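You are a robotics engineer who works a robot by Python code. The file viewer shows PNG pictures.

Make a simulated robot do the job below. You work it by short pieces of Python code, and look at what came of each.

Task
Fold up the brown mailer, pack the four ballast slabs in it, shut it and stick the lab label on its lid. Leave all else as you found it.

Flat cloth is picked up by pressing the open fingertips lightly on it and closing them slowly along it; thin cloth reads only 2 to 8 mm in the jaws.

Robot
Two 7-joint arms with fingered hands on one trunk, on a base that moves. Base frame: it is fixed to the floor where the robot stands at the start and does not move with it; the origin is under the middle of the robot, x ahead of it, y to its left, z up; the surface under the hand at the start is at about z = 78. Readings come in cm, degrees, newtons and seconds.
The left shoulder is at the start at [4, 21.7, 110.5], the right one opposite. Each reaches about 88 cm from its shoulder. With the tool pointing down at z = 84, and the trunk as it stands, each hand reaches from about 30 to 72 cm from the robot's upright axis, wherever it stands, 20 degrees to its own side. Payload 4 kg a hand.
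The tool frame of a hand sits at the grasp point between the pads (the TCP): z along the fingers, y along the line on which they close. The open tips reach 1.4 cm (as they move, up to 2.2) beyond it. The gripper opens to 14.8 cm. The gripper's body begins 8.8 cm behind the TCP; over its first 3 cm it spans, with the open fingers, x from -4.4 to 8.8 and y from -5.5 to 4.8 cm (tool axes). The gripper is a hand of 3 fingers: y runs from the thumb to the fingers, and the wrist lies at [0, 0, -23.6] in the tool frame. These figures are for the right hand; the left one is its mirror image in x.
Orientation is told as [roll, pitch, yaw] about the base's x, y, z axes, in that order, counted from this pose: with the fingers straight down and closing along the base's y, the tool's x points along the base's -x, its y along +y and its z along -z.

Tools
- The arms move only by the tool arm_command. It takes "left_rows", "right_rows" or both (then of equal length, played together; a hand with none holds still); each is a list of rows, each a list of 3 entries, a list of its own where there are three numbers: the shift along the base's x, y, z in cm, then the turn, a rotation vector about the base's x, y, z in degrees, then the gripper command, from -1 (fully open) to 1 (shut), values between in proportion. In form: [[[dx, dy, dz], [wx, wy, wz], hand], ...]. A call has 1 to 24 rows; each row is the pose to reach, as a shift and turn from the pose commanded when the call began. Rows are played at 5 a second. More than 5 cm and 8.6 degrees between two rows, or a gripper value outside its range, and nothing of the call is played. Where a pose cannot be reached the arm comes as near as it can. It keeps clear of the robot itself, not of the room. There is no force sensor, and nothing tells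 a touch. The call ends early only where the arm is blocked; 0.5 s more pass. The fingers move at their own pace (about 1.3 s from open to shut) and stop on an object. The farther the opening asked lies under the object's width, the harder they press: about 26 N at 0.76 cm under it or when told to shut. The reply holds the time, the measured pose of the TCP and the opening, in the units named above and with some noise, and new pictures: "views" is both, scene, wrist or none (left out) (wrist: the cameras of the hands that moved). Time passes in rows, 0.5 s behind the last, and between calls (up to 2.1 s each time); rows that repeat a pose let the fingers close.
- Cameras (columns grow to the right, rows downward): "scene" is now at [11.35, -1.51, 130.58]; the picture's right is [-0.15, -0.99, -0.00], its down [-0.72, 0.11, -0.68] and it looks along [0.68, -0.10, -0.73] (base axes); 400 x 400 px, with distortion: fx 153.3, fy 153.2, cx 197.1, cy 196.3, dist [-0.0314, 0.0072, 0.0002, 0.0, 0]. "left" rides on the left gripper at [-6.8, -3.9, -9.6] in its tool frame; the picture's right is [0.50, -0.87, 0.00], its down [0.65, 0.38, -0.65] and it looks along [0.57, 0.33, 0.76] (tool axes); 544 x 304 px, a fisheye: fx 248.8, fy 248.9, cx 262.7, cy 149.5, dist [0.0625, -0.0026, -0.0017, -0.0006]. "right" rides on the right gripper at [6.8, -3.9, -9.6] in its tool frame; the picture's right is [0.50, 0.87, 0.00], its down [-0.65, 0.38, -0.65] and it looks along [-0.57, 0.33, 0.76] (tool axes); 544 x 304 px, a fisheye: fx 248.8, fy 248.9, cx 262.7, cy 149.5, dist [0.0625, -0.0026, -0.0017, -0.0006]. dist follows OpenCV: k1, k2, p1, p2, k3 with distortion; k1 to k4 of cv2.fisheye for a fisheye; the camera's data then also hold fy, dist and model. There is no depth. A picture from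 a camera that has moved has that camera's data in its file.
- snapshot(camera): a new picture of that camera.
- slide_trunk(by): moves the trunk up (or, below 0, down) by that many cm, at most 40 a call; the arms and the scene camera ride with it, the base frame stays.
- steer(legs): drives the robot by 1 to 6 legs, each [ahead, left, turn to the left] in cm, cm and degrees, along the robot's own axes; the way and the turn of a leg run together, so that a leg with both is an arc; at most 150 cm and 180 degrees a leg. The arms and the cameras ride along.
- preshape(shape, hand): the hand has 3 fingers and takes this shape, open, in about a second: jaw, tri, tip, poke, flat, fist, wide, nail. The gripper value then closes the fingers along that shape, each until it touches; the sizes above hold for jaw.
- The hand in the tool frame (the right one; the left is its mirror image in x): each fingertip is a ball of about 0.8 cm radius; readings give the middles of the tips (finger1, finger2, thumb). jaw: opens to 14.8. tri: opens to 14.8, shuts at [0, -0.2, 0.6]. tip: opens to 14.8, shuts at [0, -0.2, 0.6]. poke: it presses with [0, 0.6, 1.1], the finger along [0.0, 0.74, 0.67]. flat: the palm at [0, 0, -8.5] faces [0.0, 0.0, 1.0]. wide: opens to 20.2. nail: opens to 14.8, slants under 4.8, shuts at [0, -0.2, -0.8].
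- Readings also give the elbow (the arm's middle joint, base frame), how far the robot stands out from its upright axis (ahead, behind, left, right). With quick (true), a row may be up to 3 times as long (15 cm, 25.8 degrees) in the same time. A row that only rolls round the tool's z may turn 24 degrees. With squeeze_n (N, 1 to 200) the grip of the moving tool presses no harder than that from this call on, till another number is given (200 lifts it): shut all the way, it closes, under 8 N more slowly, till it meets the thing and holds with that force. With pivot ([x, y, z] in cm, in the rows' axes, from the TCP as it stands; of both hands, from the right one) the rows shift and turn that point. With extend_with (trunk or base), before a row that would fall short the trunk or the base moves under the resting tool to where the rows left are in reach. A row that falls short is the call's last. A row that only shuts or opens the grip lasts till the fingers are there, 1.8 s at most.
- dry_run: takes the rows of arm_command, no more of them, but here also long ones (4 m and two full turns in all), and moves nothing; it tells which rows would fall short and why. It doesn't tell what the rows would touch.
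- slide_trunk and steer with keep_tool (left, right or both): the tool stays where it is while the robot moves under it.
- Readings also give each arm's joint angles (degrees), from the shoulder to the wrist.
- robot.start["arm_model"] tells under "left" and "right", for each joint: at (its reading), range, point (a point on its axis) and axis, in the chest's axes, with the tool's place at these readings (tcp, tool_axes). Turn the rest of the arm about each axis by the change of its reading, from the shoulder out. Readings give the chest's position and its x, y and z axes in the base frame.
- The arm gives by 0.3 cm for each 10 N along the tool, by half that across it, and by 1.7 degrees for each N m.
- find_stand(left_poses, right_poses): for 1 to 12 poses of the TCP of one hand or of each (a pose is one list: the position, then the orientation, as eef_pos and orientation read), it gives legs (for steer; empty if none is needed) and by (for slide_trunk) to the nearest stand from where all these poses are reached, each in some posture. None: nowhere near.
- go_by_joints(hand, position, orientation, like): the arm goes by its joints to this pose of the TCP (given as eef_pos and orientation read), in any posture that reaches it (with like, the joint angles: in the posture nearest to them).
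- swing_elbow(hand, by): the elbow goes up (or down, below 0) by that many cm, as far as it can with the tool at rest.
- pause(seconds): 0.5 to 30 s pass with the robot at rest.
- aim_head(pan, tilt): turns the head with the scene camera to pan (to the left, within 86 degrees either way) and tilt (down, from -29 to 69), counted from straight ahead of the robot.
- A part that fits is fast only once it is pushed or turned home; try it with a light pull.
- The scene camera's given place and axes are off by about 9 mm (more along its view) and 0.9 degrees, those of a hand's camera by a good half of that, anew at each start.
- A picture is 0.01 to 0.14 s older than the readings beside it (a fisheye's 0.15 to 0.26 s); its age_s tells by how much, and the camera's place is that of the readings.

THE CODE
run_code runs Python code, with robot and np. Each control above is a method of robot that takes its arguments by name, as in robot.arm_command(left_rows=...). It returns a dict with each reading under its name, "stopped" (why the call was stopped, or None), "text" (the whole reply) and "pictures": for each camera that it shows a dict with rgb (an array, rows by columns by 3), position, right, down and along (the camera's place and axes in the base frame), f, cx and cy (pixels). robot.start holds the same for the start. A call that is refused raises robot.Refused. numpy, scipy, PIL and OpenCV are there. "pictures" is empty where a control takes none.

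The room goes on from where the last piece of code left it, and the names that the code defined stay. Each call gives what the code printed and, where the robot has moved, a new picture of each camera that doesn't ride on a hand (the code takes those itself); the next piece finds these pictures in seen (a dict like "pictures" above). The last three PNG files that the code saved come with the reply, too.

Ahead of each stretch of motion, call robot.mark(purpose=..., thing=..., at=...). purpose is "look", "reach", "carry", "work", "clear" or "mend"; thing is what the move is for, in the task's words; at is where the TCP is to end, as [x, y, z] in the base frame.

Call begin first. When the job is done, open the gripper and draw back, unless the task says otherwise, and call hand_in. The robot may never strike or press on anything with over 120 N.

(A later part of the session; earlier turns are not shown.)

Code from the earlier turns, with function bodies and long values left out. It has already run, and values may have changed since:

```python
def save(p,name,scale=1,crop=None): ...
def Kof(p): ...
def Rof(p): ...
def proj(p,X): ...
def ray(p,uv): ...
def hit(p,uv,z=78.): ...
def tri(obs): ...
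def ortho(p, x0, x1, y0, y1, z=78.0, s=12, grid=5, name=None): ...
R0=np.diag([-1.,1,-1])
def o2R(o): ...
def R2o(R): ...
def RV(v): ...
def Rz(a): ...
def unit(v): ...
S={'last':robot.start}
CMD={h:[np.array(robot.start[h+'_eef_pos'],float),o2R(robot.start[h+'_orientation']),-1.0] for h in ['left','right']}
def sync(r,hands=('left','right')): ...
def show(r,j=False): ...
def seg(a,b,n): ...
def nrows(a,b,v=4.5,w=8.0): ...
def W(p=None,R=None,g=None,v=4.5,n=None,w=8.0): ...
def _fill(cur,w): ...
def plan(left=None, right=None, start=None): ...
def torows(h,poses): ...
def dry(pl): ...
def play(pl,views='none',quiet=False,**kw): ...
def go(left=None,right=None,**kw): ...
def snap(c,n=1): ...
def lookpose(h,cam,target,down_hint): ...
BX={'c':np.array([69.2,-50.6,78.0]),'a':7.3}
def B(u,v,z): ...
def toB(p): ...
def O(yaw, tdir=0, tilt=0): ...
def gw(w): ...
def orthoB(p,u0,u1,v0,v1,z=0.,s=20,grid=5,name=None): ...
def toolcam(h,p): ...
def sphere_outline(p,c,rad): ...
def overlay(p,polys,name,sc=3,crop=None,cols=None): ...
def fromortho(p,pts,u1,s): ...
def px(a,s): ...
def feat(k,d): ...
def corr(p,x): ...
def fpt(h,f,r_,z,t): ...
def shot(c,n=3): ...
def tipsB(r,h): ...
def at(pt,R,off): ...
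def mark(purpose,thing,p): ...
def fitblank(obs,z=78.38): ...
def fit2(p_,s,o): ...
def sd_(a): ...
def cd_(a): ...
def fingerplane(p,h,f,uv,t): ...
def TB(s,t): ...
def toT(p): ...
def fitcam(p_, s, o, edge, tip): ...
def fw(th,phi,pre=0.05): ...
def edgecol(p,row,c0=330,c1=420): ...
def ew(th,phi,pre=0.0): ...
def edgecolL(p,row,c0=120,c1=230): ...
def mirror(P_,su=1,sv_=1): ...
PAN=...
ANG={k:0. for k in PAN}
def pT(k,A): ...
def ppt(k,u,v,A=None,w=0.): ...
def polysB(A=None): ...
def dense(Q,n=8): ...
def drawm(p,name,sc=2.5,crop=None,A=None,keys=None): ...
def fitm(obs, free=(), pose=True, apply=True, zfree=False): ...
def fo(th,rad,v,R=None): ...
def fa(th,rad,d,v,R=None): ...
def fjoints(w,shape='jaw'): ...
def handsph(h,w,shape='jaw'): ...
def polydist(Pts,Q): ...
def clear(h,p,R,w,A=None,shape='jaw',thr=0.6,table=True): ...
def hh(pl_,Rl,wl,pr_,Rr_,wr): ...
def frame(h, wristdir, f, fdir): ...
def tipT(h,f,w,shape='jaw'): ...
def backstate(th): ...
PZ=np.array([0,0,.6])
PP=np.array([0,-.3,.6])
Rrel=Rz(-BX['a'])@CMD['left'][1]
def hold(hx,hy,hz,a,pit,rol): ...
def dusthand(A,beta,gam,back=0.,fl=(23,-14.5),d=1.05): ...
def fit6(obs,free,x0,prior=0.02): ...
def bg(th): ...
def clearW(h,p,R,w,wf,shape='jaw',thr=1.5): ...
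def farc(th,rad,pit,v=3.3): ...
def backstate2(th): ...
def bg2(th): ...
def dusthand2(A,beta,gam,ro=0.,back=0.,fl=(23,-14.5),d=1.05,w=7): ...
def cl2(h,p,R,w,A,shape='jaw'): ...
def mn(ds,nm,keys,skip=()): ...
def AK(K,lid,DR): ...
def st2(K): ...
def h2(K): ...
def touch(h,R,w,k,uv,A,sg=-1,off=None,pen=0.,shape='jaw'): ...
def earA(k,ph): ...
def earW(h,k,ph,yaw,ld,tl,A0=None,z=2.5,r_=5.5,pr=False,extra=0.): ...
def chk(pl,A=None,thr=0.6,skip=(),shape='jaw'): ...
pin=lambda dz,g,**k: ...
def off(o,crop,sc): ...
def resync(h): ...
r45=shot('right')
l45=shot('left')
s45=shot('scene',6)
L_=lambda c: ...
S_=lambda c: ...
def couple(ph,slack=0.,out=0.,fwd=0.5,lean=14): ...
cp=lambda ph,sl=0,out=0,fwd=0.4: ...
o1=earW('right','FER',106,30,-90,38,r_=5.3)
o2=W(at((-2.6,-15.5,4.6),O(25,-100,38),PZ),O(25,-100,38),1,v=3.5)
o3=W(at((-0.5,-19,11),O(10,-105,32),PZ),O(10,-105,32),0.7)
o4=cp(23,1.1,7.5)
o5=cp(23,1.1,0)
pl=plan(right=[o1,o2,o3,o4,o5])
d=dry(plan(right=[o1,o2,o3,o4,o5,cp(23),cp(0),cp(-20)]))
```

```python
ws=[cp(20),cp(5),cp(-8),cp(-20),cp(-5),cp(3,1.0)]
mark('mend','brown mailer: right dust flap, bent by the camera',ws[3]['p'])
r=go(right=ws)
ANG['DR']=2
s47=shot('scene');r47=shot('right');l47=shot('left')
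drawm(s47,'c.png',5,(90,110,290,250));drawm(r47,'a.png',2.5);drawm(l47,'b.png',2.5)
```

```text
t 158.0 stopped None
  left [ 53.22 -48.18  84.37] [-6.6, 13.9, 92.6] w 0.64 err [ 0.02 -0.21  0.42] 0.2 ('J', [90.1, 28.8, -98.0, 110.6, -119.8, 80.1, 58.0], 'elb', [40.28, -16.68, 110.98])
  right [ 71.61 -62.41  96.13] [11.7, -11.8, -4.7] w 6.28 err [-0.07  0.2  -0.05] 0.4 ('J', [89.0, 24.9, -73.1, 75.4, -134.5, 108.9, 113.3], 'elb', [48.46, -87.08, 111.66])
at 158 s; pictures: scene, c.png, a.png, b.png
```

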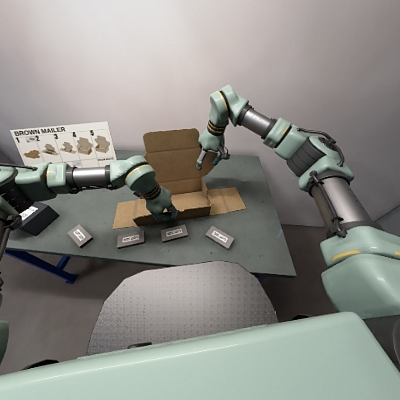

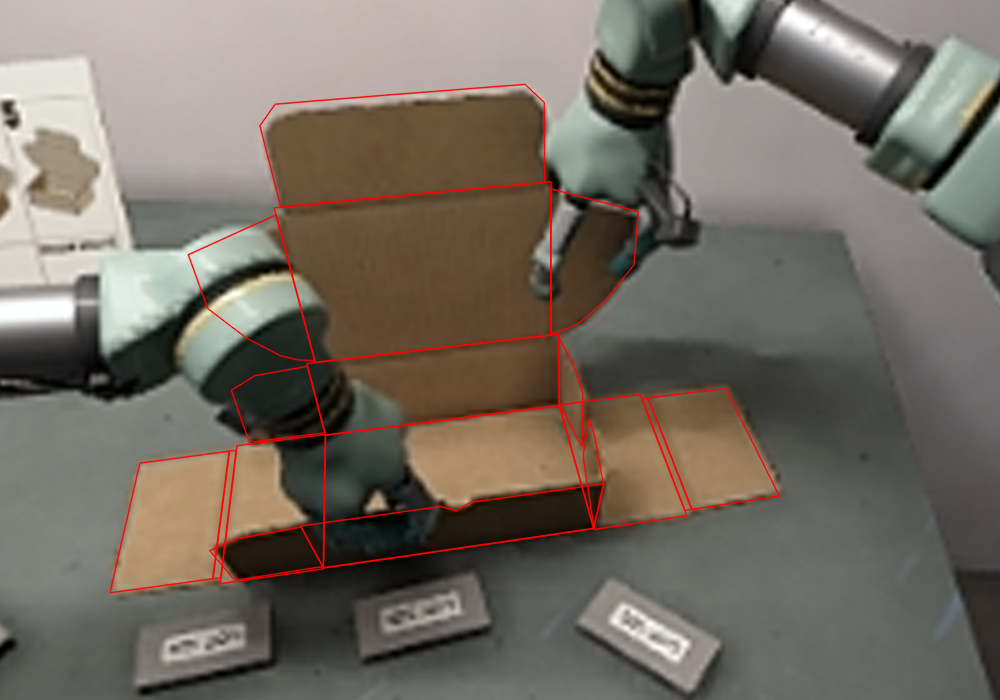

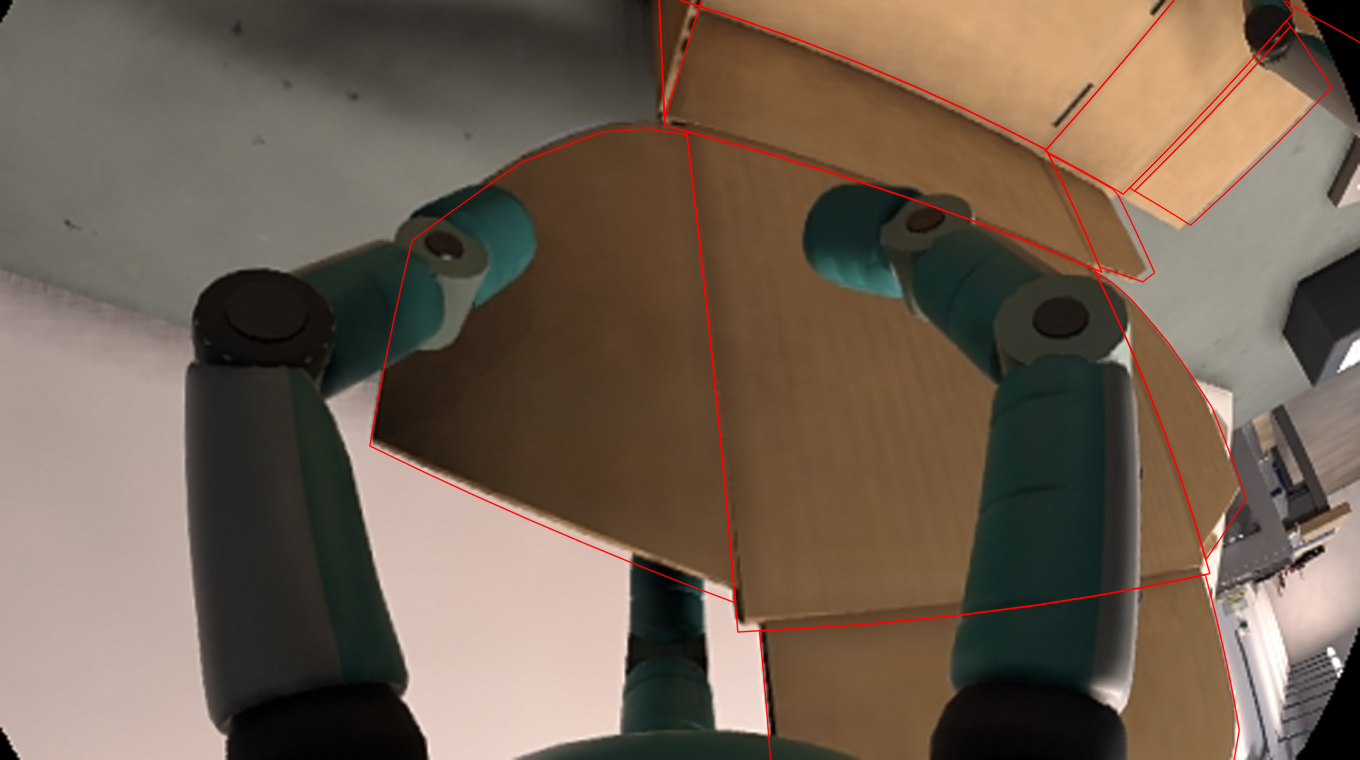

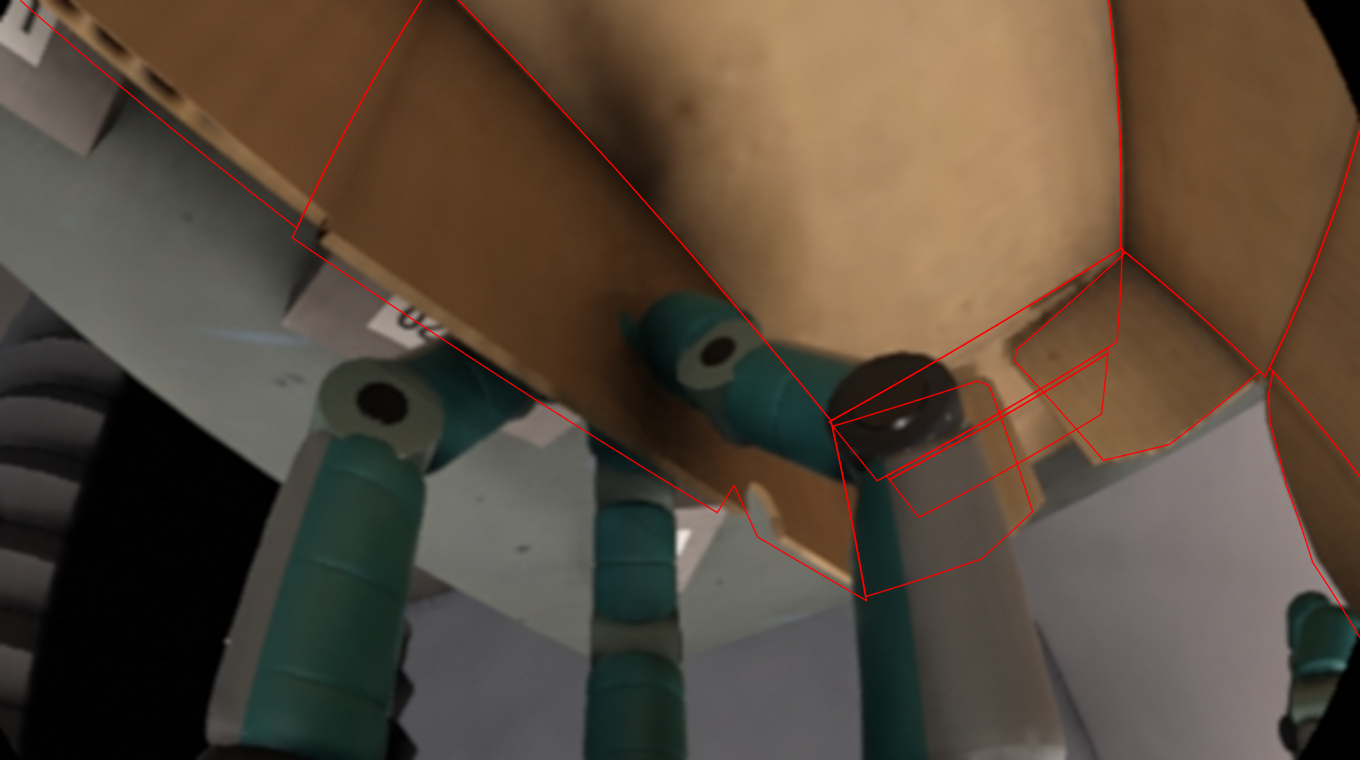

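```python
ANG.update(DR=4,K=84,F=86,FER=86,KER=85)
BXs=dict(c=BX['c'].copy(),a=BX['a'])
BX['c']=np.array([62.0,-52.2,78.]);BX['a']=3.2
def touch(h,R,w,k,uv,A,sg=-1,off=None,pen=0.,shape='jaw',hi=4.5):
    off=PZ if off is None else off
    sp=handsph(h,w,shape);Q=polysB(A)[k];rad=np.array([s[2] for s in sp]);Cc=np.array([c for _,c,_ in sp]);lo=0.5
    for i in range(14):
        d=(lo+hi)/2;p=at(ppt(k,*uv,A,w=sg*d),R,off)
        ds=polydist(np.array([toB(p+R@c) for c in Cc]),Q)-rad-.125
        if ds.min()<0: lo=d
        else: hi=d
    return at(ppt(k,*uv,A,w=sg*(hi-pen)),R,off),sp[ds.argmin()][0],round(hi,2)
def sideA(sd,s,t):
    A=dict(ANG);A.update({'S'+sd:s,'T'+sd:t/2,'I'+sd:t/2})
    if s>80: A.update({'FE'+sd:90,'KE'+sd:90})
    return A
def sideW(h,s,t,w,tl,yaw,u=-1.5,d=5.5,fw=0,pen=0.,pr=False):
    # tl>0: the wrist leans outward; fw: lean toward the robot; mirror for the left hand
    sd='R' if h=='right' else 'L';m=1 if h=='right' else -1
    A=sideA(sd,s,t);R=Rz(BX['a'])@RV([0,-fw,0])@RV([m*tl,0,0])@Rz(yaw if m>0 else 180-yaw)@R0
    k=np.clip(w/3,0,1);of=tipT(h,'th',w)*k+PZ*(1-k)
    p,nm,dd=touch(h,R,w,'I'+sd,(u,-m*(20.6+d)),A,off=of,pen=pen,hi=2.5)
    if pr:
        o='left' if m>0 else 'right';ds,nn=cl2(h,p,R,w,A)
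        print(s,t,np.round(toB(p+R@of),1),nm,dd,mn(ds,nn,['D'+sd,'lid','K','tuck']),mn(ds,nn,['F']),mn(ds,nn,['table']),mn(ds,nn,['S'+sd,'T'+sd,'FE'+sd,'KE'+sd]),mn(ds,nn,['I'+sd],('th',)) if w>0 else '',hh(*(CMD[o][0],CMD[o][1],0.3,p,R,w) if m>0 else (p,R,w,CMD[o][0],CMD[o][1],0.3)))
    return W(p,R,gw(w),v=2.5)
SEQ=[(4,2,8,56,0,-3.5,5.5,8),(15,10,8,56,0,-3,5.5,8),(30,16,8,56,0,-2.5,5.5,8),(45,19,8,56,0,-2,5.5,8),(60,22,8,56,0,-1.5,5.5,8),(75,24,8,56,0,-1.5,5.5,8),(90,27,7,56,0,-1.5,5.5,6),
(90,48,3,50,8,-1.5,5.5,4),(90,70,0,38,20,-1.5,5.5,2),(90,92,0,24,32,-1.5,5.6,0),(90,114,0,10,44,-1.5,5.8,0),(90,136,0,-4,54,-1.5,6.0,0),(90,158,0,-16,60,-1.5,6.1,0),(90,180,0,-27,60,-1.5,6.1,0)]
SW=[sideW('right',*x,pr=True) for x in SEQ]
d=dry(plan(right=SW))
```

```text
4 2 [ -3.5 -26.2   0.5] thL2 1.02 (10.4, 'DR:f2L1') (9.7, 'F:f1tip') (-0.3, 'table:thtip') (4.4, 'TR:f1tip') (4.0, 'IR:f1tip') (23.1, 'f2L2', 'f1tip')
15 10 [ -3.  -25.7   4.2] thtip 0.93 (8.4, 'DR:f2L1') (9.2, 'F:f1tip') (3.4, 'table:thtip') (4.7, 'TR:thtip') (4.8, 'IR:f1tip') (22.2, 'f2L2', 'f1tip')
30 16 [ -2.5 -23.8   8.2] thtip 0.93 (6.5, 'DR:f2L1') (8.8, 'F:f1tip') (7.4, 'table:thtip') (4.7, 'TR:thtip') (4.8, 'IR:f1tip') (20.7, 'f2L2', 'f1tip')
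45 19 [ -2.  -21.1  11.3] thtip 0.93 (5.5, 'DR:f2L2') (9.0, 'F:f1tip') (10.5, 'table:thtip') (4.7, 'TR:thtip') (4.0, 'IR:f1L1') (18.9, 'f2L3', 'f1tip')
60 22 [ -1.5 -17.6  13.5] thtip 0.93 (5.2, 'DR:f2L2') (9.5, 'F:thtip') (12.7, 'table:thtip') (4.7, 'TR:thtip') (3.3, 'IR:f1L1') (16.4, 'body', 'f1tip')
75 24 [ -1.5 -13.8  14.6] thtip 0.93 (5.4, 'DR:f2L2') (8.5, 'F:thtip') (13.8, 'table:thtip') (4.7, 'TR:thtip') (2.9, 'IR:f1tip') (13.0, 'body', 'f1tip')
90 27 [-1.5 -9.7 14.7] thtip 0.93 (5.0, 'lid:f2L2') (8.2, 'F:thtip') (13.9, 'table:thL1') (4.5, 'TR:thL1') (2.4, 'IR:f1tip') (9.7, 'body', 'f1tip')
90 48 [-1.5 -7.8 13.7] thtip 0.93 (6.3, 'lid:f2L2') (7.5, 'F:f1tip') (12.9, 'table:thL1') (3.6, 'TR:thL1') (0.4, 'IR:f1tip') (9.5, 'body', 'f1tip')
90 70 [-1.5 -6.4 12.2] thtip 1.15 (6.6, 'DR:body') (5.7, 'F:f1L1') (10.9, 'table:thtip') (2.4, 'TR:thL2')  (10.3, 'f2L3', 'f1L1')
90 92 [-1.5 -5.4 10.2] thtip 1.22 (6.5, 'lid:body') (4.3, 'F:f1L1') (9.1, 'table:thtip') (2.3, 'TR:thL2')  (9.3, 'f2L2', 'f1L1')
90 114 [-1.5 -5.2  7.8] thtip 1.25 (5.3, 'tuck:wrist') (3.2, 'F:f1L2') (6.9, 'table:thtip') (2.2, 'TR:thL2')  (7.6, 'thL2', 'f2L2')
90 136 [-1.5 -5.9  5.5] thtip 1.24 (5.2, 'tuck:wrist') (2.4, 'F:f1L2') (4.6, 'table:f2tip') (2.2, 'TR:thL2')  (6.4, 'thL2', 'f2L3')
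90 158 [-1.5 -7.5  3.6] thtip 1.24 (5.1, 'tuck:wrist') (2.3, 'F:f1L2') (2.6, 'table:f2tip') (1.7, 'TR:f1L2')  (3.9, 'wrist', 'wrist')
90 180 [-1.5 -9.6  2.6] thL1 1.33 (5.0, 'lid:wrist') (2.2, 'F:f1L2') (1.4, 'table:f2tip') (0.7, 'KER:thL1')  (2.7, 'wrist', 'wrist')
40 rows; every row is in reach
right fingertips at the last pose, as now bent (base frame): [[57.7, -63.7, 81.5], [60.8, -58.3, 78.8], [64.5, -63.4, 81.4]]
at 158 s; pictures: scene
```

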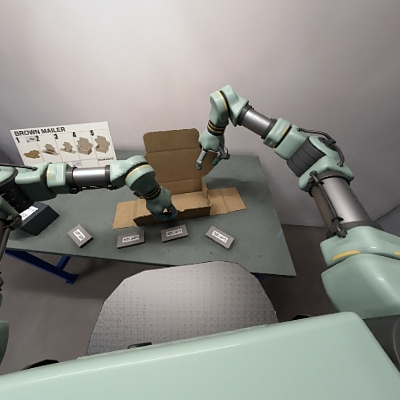

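```python
BXn=dict(c=BX['c'].copy(),a=BX['a']);BX.update(BXs);o1=cp(3,1.0,8.5);o1['v']=4;BX.update(BXn)
def pitched(p):
    Rr=RV([0,p,0]);pv=np.array([7.7,0,0.1])
    return (lambda k,u,v,w=0:B(*(pv+Rr@(ppt(k,u,v,None,w)-pv)))),Rr,pv
def pinL(p,dz=0.,du=0.,v_=4.4):
    _,Rr,pv=pitched(p);R=Rz(BX['a'])@Rr@RV([0,5,0])@Rrel
    return W(at(pv+Rr@(np.array([-8.15+du,v_,6.1+dz])-pv),R,PP),R,1,v=2.5)
wf18=pitched(18)[0]
TH8=tipT('right','th',8);Rs=SW[0]['R']
en=lambda u,v,z:W(at((u,v,z),Rs,TH8),Rs,gw(8),v=3)
e0=en(-2,-30,12);e0['v']=4.5;e1=en(-4,-32.5,2.4);e1['v']=4;e2=en(-4,-29.5,1.5);e3=en(-4,-26.1,1.35)
pl=plan(right=[o1,e0,e1],left=[W(),pinL(8),pinL(18)])
for i,(p,R,g) in enumerate(pl['right']):
    if i>3: print(i,np.round(toB(p),1),clearW('right',p,R,(1-g)*7.4,wf18,thr=1.5))
for p,R,g in plan(right=[e2,e3],start={'right':[e1['p'],e1['R'],e1['g']]})['right']: print(np.round(toB(p+R@TH8),1),clearW('right',p,R,8,wf18,thr=1.5))
d=dry(pl)
```

```text
4 [  5.1 -22.3  17.6] {}
5 [  3.1 -23.6  17.3] {}
6 [  1.2 -25.   16.9] {}
7 [ -0.7 -26.4  16.6] {}
8 [ -2.6 -27.8  16.3] {}
9 [ -3.3 -28.6  13.1] {}
10 [ -3.9 -29.5   9.9] {}
11 [ -4.6 -30.3   6.7] {}
[ -4. -31.   2.] {'table:thtip': 1.2, 'table:thL1': 1.3}
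[ -4.  -29.5   1.5] {'table:thtip': 0.7, 'table:thL1': 0.8, 'table:thL2': 1.3}
[ -4.  -27.8   1.4] {'table:thtip': 0.6, 'table:thL1': 0.7, 'table:thL2': 1.2}
[ -4.  -26.1   1.3] {'table:thtip': 0.5, 'table:thL1': 0.7, 'table:thL2': 1.1, 'IR:thL2': 1.2, 'IR:thL1': 1.5}
12 rows; every row is in reach
left fingertips at the last pose, as now bent (base frame): [[55.5, -47.6, 89.0], [55.6, -48.6, 89.1], [56.8, -48.1, 88.8]]
right fingertips at the last pose, as now bent (base frame): [[55.5, -81.3, 85.5], [62.2, -80.9, 86.4], [59.7, -84.4, 81.1]]
at 158 s; pictures: scene
```

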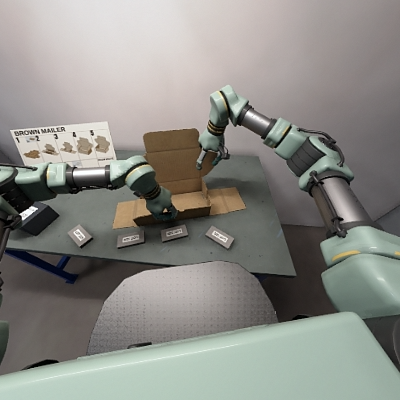

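```python
def drawW(p,name,wf,sc=2.5,crop=None):
    pl_=[]
    for k in PAN:
        X=np.array(dense(np.array([wf(k,u,v) for u,v in PAN[k][3]])));ok=((X-p['position'])@p['along'])/np.linalg.norm(X-p['position'],axis=1)>0.25
        uv=proj(p,X)
        for g_ in np.split(np.arange(len(X)),np.where(np.diff(ok))[0]+1):
            if ok[g_[0]] and len(g_)>1: pl_.append(uv[g_])
    overlay(p,pl_,name,sc,crop)
mark('reach','brown mailer: right side panel',e1['p'])
r=play(pl)
s48=shot('scene');r48=shot('right');l48=shot('left')
drawW(s48,'c.png',wf18,5,(90,110,290,250));drawW(r48,'a.png',wf18);drawW(l48,'b.png',wf18)
```

```text
t 161.7 stopped None
  left [ 56.12 -48.18  89.2 ] [11.8, 13.1, 97.3] w 0.61 err [ 0.06 -0.19 -0.14] 0.1 ('J', [94.6, 22.0, -96.3, 85.4, -97.4, 95.0, 32.4], 'elb', [41.97, -20.55, 114.04])
  right [ 59.35 -82.73  84.82] [56.2, -7.7, 3.0] w 7.94 err [ 0.25 -0.01  0.15] 0.4 ('J', [42.6, 61.0, -41.6, 81.2, -83.1, 89.8, 65.7], 'elb', [30.71, -107.33, 98.7])
at 162 s; pictures: scene, c.png, a.png, b.png
```

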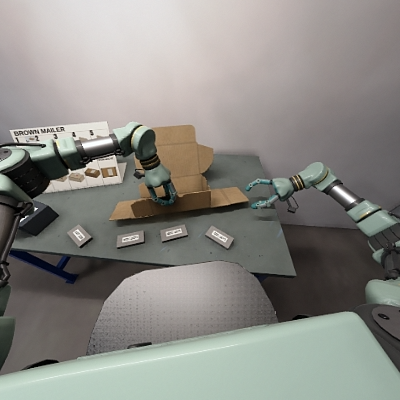

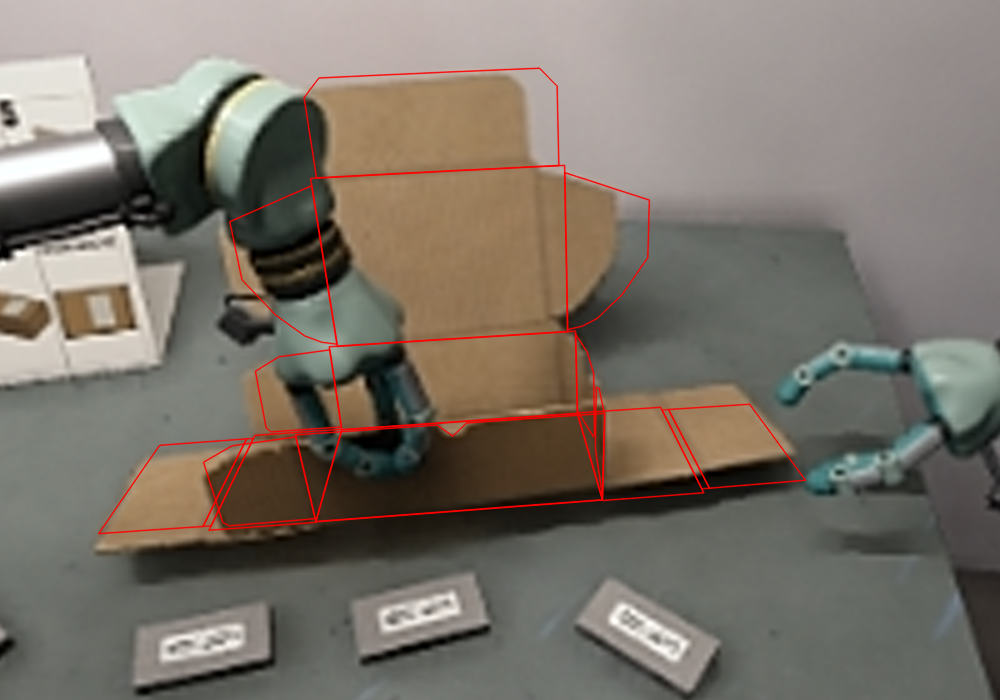

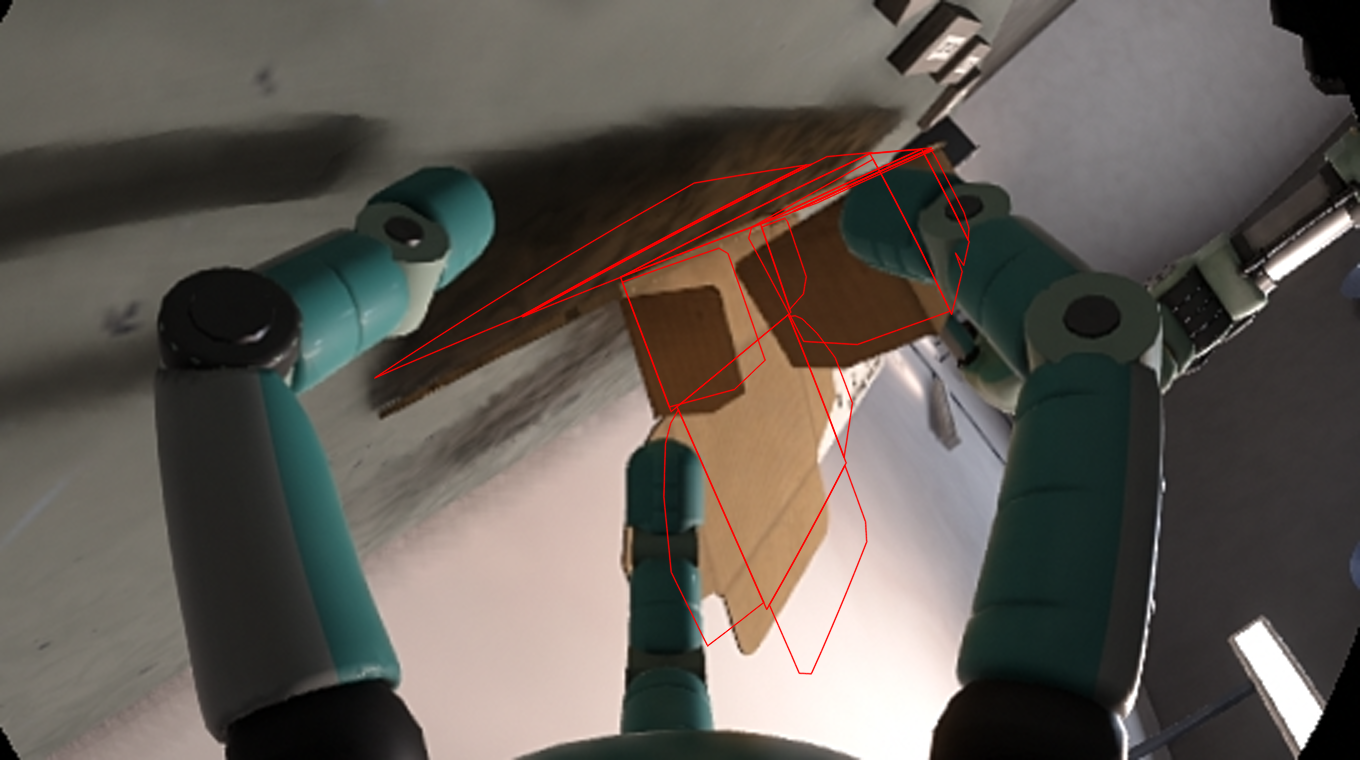

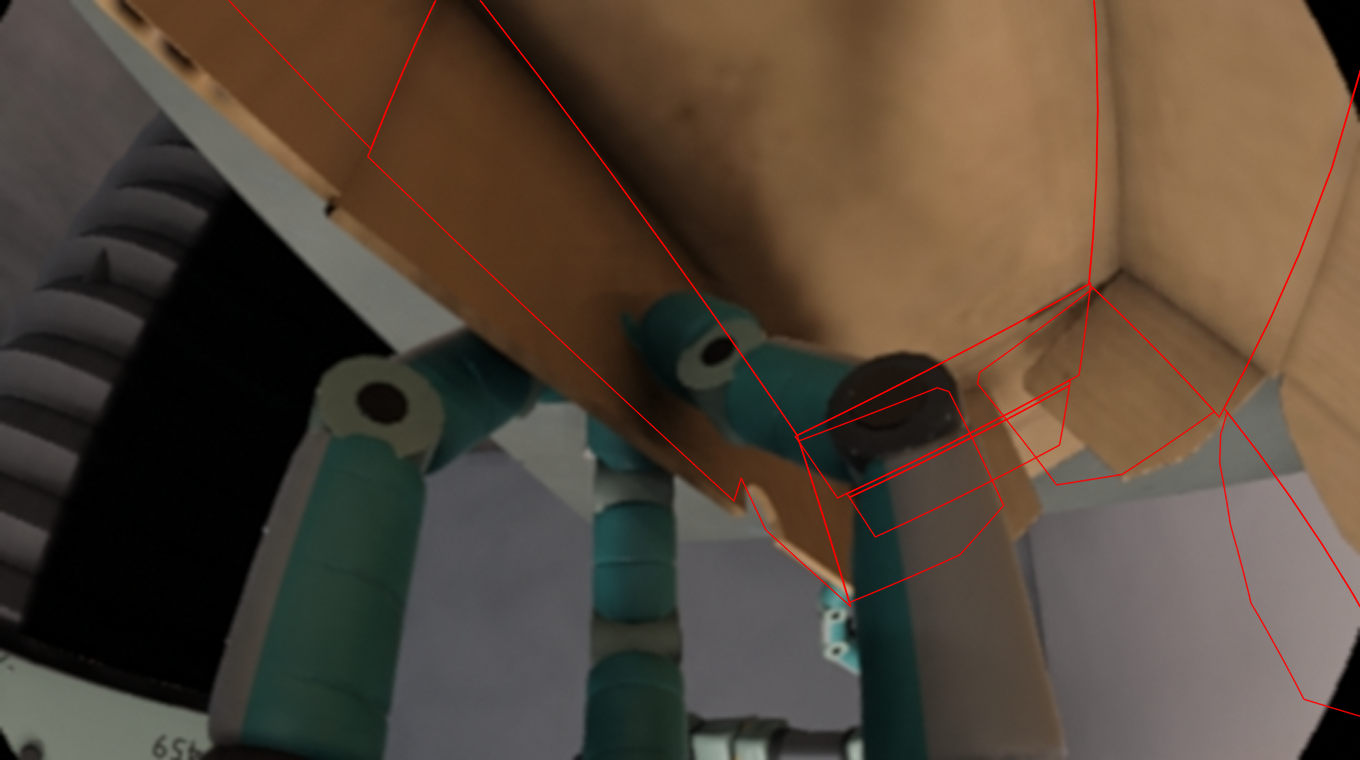

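```python
obs=[(r48,2.5,[('IR',7.13,-28.85,(379,416)),('SR',7.8,-19.95,(572,314)),('base',7.7,-11.55,(622,297)),('KER',8.2,-18.6,(717,287)),('KER',14.2,-18.7,(745,391)),('FER',-8.2,-18.6,(736,265)),('FER',-14.2,-18.7,(795,366))]),
(l48,2.5,[('F',-15.97,11.55,(331,208)),('base',7.7,-11.55,(1122,272)),('base',2.45,-11.18,(1028,320)),('lid',16.15,-10.75,(1280,377)),('KER',14.2,-18.7,(1125,478)),('F',-14.9,0,(755,485))]),
(s48,5,off([('IL',-7.13,28.85,(97,549)),('IR',-7.13,-28.85,(797,456)),('IR',7.13,-28.85,(735,384)),('tuck',38.9,-8.9,(508,74)),('DR',28,-18.2,(614,195))],(90,110),5))]
q,wf=fit6(obs,['F','K','lid','KER','FER','SR','SL'],[63,-51,80.3,7.5,18,0])
for k,u,v in [('base',-7.7,11.55),('base',-7.7,-11.55),('base',7.7,11.55),('base',7.7,-11.55),('IR',-7.13,-28.85),('IR',-4,-28.85),('IR',-4,-26.1),('IR',7.13,-28.85)]: print(k,u,v,wf(k,u,v))
print(np.round(e3['p']+Rs@TH8,1))
```

```text
[ 63.07 -51.76  80.7    7.07  17.67  -0.43] {'F': 82.8, 'K': 76.9, 'lid': -9.9, 'KER': 86.4, 'FER': 82.3, 'SR': 0.9, 'SL': -2.6} [  0.1  -0.4 -21.1  11.2  -2.   -1.6   0.3  -0.4   0.1  -0.   -0.4  -0.6  -0.   -0.2  -0.   -0.3   0.2  -1.2  -0.4   0.2   1.    0.1  -0.1   1.
  -0.5   2.3  -0.1   0.   -0.3  -0.6  -0.2  -0.2   0.2   0.5   0.6  -1.8  -0.1  -0.1  -0.3   0.   -0.1   0.   -0.1]
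base -7.7 11.55 [ 54.49 -41.19  83.41]
base -7.7 -11.55 [ 57.28 -64.12  83.24]
base 7.7 11.55 [ 69.05 -39.38  78.73]
base 7.7 -11.55 [ 71.84 -62.31  78.56]
IR -7.13 -28.85 [ 59.99 -81.22  83.2 ]
IR -4 -28.85 [ 62.95 -80.85  82.25]
IR -4 -26.1 [ 62.61 -78.12  82.23]
IR 7.13 -28.85 [ 73.48 -79.54  78.87]
[ 59.5 -78.5  79.4]
at 162 s; pictures: none, as the robot has not moved
```

```python
r=S['last'];Pm=np.array(r['left_eef_pos'])+o2R(r['left_orientation'])@PP
Rw=Rz(q[3])@RV([0,q[4],0])@RV([-q[5],0,0]);gl=Rw.T@(Pm-q[:3]);print('pinch in box',gl)
BX['c']=np.array([62.85,-51.8,78.]);BX['a']=7.07
Rs=sideW('right',*SEQ[0])['R']
e2=en(-4,-29.8,1.5);e3=en(-3.6,-26.1,1.35)
pl=plan(right=[e2,e3])
for p,R,g in pl['right']: print(np.round(toB(p+R@TH8),1),clearW('right',p,R,8,wf,thr=1.5))
RL=Rz(BX['a']-2)@RV([0,5,0])@Rrel      # leaves the pinch a little untwisted
def pinL(p,dz=0.,du=0.):
    _,Rr,pv=pitched(p);R=Rz(BX['a'])@Rr@Rz(-BX['a'])@RL
    return W(at(pv+Rr@(np.array([gl[0]+du,gl[1],gl[2]+dz])-pv),R,PP),R,1,v=2.0)
print(pinL(17.7)['p'],CMD['left'][0],pinL(0)['p'])
```

```text
pinch in box [-8.38  4.31  5.56]
[ -5.5 -31.1   2. ] {'table:thtip': 1.2, 'table:thL1': 1.3}
[ -4.  -29.8   1.5] {'table:thtip': 0.7, 'table:thL1': 0.8, 'table:thL2': 1.3}
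[ -3.8 -28.    1.4] {'table:thtip': 0.6, 'table:thL1': 0.7, 'table:thL2': 1.2}
[ -3.6 -26.1   1.3] {'table:thtip': 0.5, 'table:thL1': 0.7, 'table:thL2': 1.1, 'IR:thL2': 1.4}
[ 56.21 -48.13  88.82] [ 56.06 -47.99  89.34] [ 53.62 -48.46  84.1 ]
at 162 s; pictures: none, as the robot has not moved
```

```python
gl=np.array([-8.4,4.3,6.0])
mark('reach','brown mailer: right side panel',e3['p'])
go(right=[e2,e3],quiet=True)
mark('carry','brown mailer',pinL(0,-0.8,0.3)['p'])
r=go(left=[pinL(9),pinL(0),pinL(0,-0.8,0.3)])
s49=shot('scene');r49=shot('right');l49=shot('left');A=sideA('R',6,4)
drawm(s49,'c.png',5,(90,110,290,250),A=A);drawm(r49,'a.png',2.5,A=A);drawm(l49,'b.png',2.5,A=A)
print(tipsB(r,'right'),tipsB(r,'left'))
```

```text
t 164.5 stopped None
  left [ 53.9  -48.57  84.36] [-6.5, 13.9, 94.9] w 0.66 err [-0.   -0.14  0.61] 0.2 ('J', [90.4, 27.7, -98.3, 109.0, -119.8, 79.8, 60.1], 'elb', [40.98, -17.29, 111.56])
  right [ 61.53 -75.94  83.65] [56.4, -7.5, 6.9] w 7.94 err [-0.09  0.11  0.03] 0.6 ('J', [48.1, 51.6, -45.8, 77.7, -88.0, 90.1, 67.6], 'elb', [35.03, -103.38, 96.31])
[[ -8.5  -21.96   6.76]
 [ -0.47 -21.99   7.9 ]
 [ -3.66 -25.89   1.28]] [[-8.88  4.78  5.75]
 [-8.96  3.84  6.04]
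 [-7.64  4.2   6.03]]
at 165 s; pictures: scene, c.png, a.png, b.png
```

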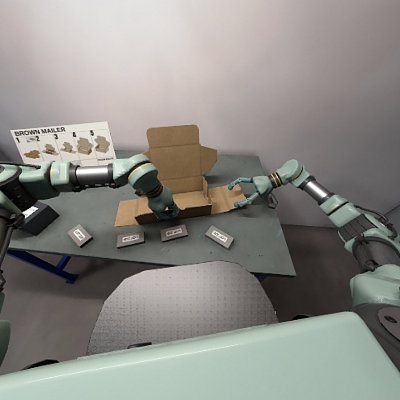

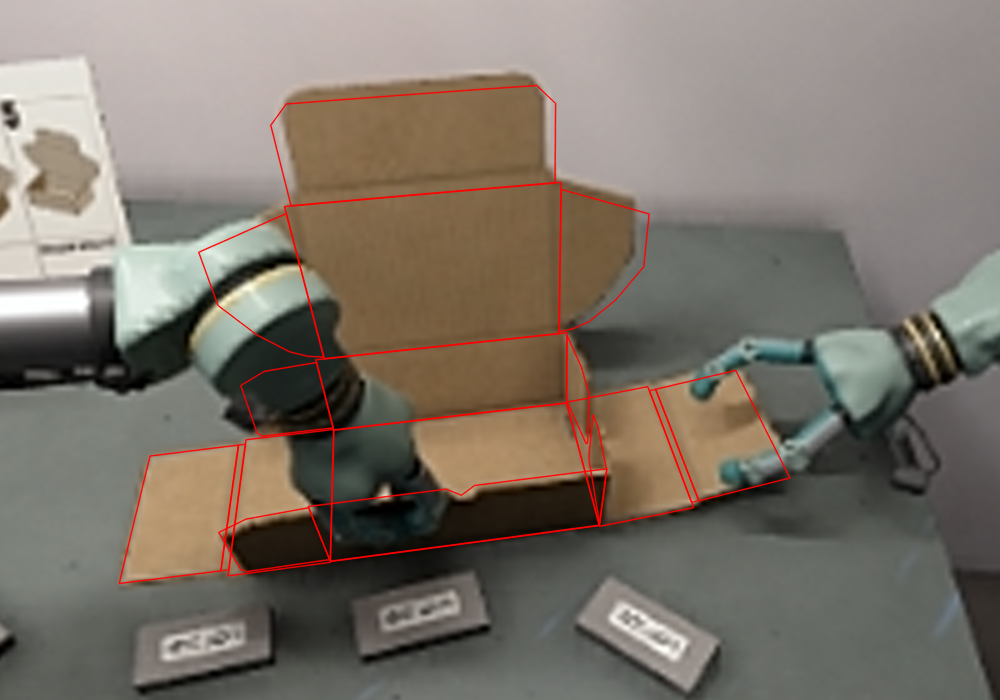

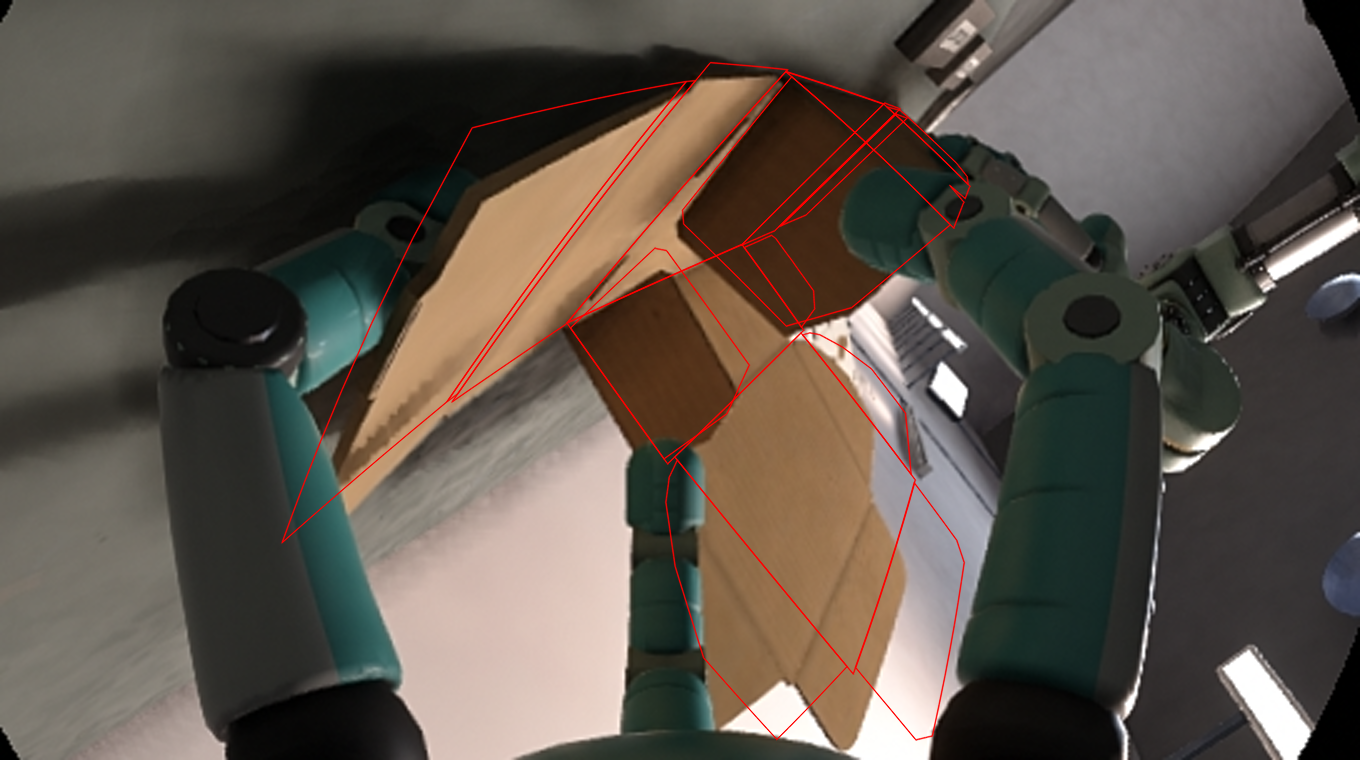

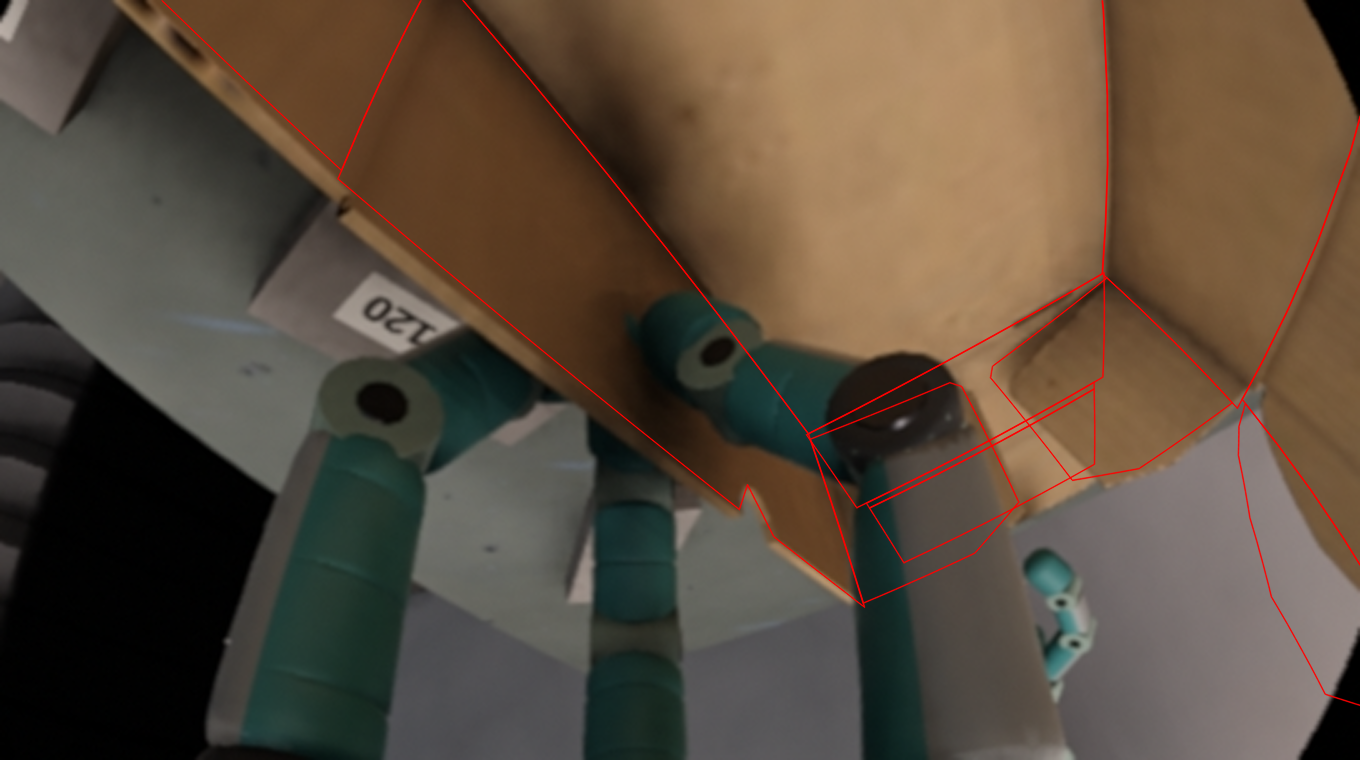

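```python
ANG.update(SR=7,TR=3,IR=3)
fitm([(r49,2.5,[('base',7.7,-11.55,(567,328)),('base',-7.7,-11.55,(784,76)),('KER',8.2,-18.6,(665,271)),('KER',14.2,-18.7,(737,397)),('FER',-8.2,-18.6,(680,228)),('FER',-14.2,-18.7,(790,338)),('IR',-7.13,-28.85,(480,198)),('base',-2.45,-11.18,(697,176)),('base',-5.64,-11.18,(746,120)),('lid',31.2,-10.6,(790,683))]),
(l49,2.5,[('F',-15.97,11.55,(345,207)),('base',7.7,-11.55,(1107,277)),('lid',16.15,-10.75,(1260,385)),('DR',22.9,-18.2,(1320,545)),('F',-14.9,0,(750,487))]),
(s49,5,[('IL',-7.13,28.85,(121,580)),('IL',7.13,28.85,(150,456)),('tuck',38.9,-8.9,(527,74)),('DR',28,-18.2,(635,197))],(90,110))],['F','K','lid','DR','KER','FER','SR','IR'])
print([np.round(ppt('KER',u,v),2) for u,v in PAN['KER'][3]]);print([np.round(ppt('FER',u,v),2) for u,v in PAN['FER'][3]])
```

```text
pose [ 63. -52.] 7.71 {'F': 84.4, 'K': 78.2, 'lid': -2.3, 'DR': -3.3, 'KER': 83.0, 'FER': 85.5, 'SR': 9.9, 'IR': -2.8} dz [ 0.15 -0.02 -0.08] res [-1.1  0.3 -1.2  1.  -0.7  0.3  1.1 -0.2  0.1  0.6 -0.8 -1.1  0.3 -0.3 -0.1  0.3  0.9 -0.5  0.3  1.7  0.2  0.  -0.4 -1.9 -0.  -0.4  0.9  0.9 -0.5
  0.6  0.4  1.5  0.3  0.4 -0.6 -2.4  0.  -1.2]
[array([  7.76, -11.55,   0.59]), array([  1.2 , -12.37,   1.96]), array([  0.9 , -12.42,   2.44]), array([  2.08, -12.42,   8.11]), array([  4.67, -12.13,   8.85]), array([  9.36, -11.55,   8.23])]
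[array([ -7.73, -11.55,   0.6 ]), array([ -1.03, -12.08,   1.26]), array([ -0.67, -12.11,   1.69]), array([ -1.24, -12.11,   7.47]), array([ -3.74, -11.92,   8.48]), array([ -8.49, -11.55,   8.36])]
at 165 s; pictures: none, as the robot has not moved
```

```python
ANG.update(SR=0,TR=0,IR=0,DR=2)
SW=[sideW('right',*x) for x in SEQ]
pl=plan(right=SW[1:7]);d=dry(plan(right=SW[1:]))
if 'every row' in d['text']:
    mark('work','brown mailer: right side wall',SW[6]['p'])
    r=play(pl)
    s50=shot('scene');r50=shot('right');l50=shot('left');A=sideA('R',90,27)
    drawm(s50,'c.png',5,(90,110,290,250),A=A);drawm(r50,'a.png',2.5,A=A);drawm(l50,'b.png',2.5,A=A)
    print(tipsB(r,'right'),tipsB(r,'left'))
```

```text
30 rows; every row is in reach
right fingertips at the last pose, as now bent (base frame): [[59.0, -64.3, 81.6], [62.2, -57.5, 78.4], [67.2, -63.3, 81.6]]
t 167.6 stopped None
  left [ 53.88 -48.69  84.44] [-6.7, 14.0, 95.0] w 0.66 err [-0.02 -0.26  0.69] 0.3 ('J', [90.3, 27.7, -98.3, 109.0, -120.0, 79.6, 60.2], 'elb', [40.98, -17.29, 111.56])
  right [ 61.93 -60.21  96.72] [56.0, -5.5, 7.9] w 6.88 err [-0.23 -0.21  0.19] 0.5 ('J', [63.6, 37.9, -47.2, 89.4, -97.8, 88.6, 100.9], 'elb', [42.65, -95.91, 99.77])
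[[-5.97 -6.28 19.8 ]
 [ 1.36 -6.36 20.43]
 [-1.81 -9.81 14.91]] [[-9.03  4.91  5.94]
 [-9.07  4.05  6.12]
 [-7.76  4.39  6.11]]
at 168 s; pictures: scene, c.png, a.png, b.png
```

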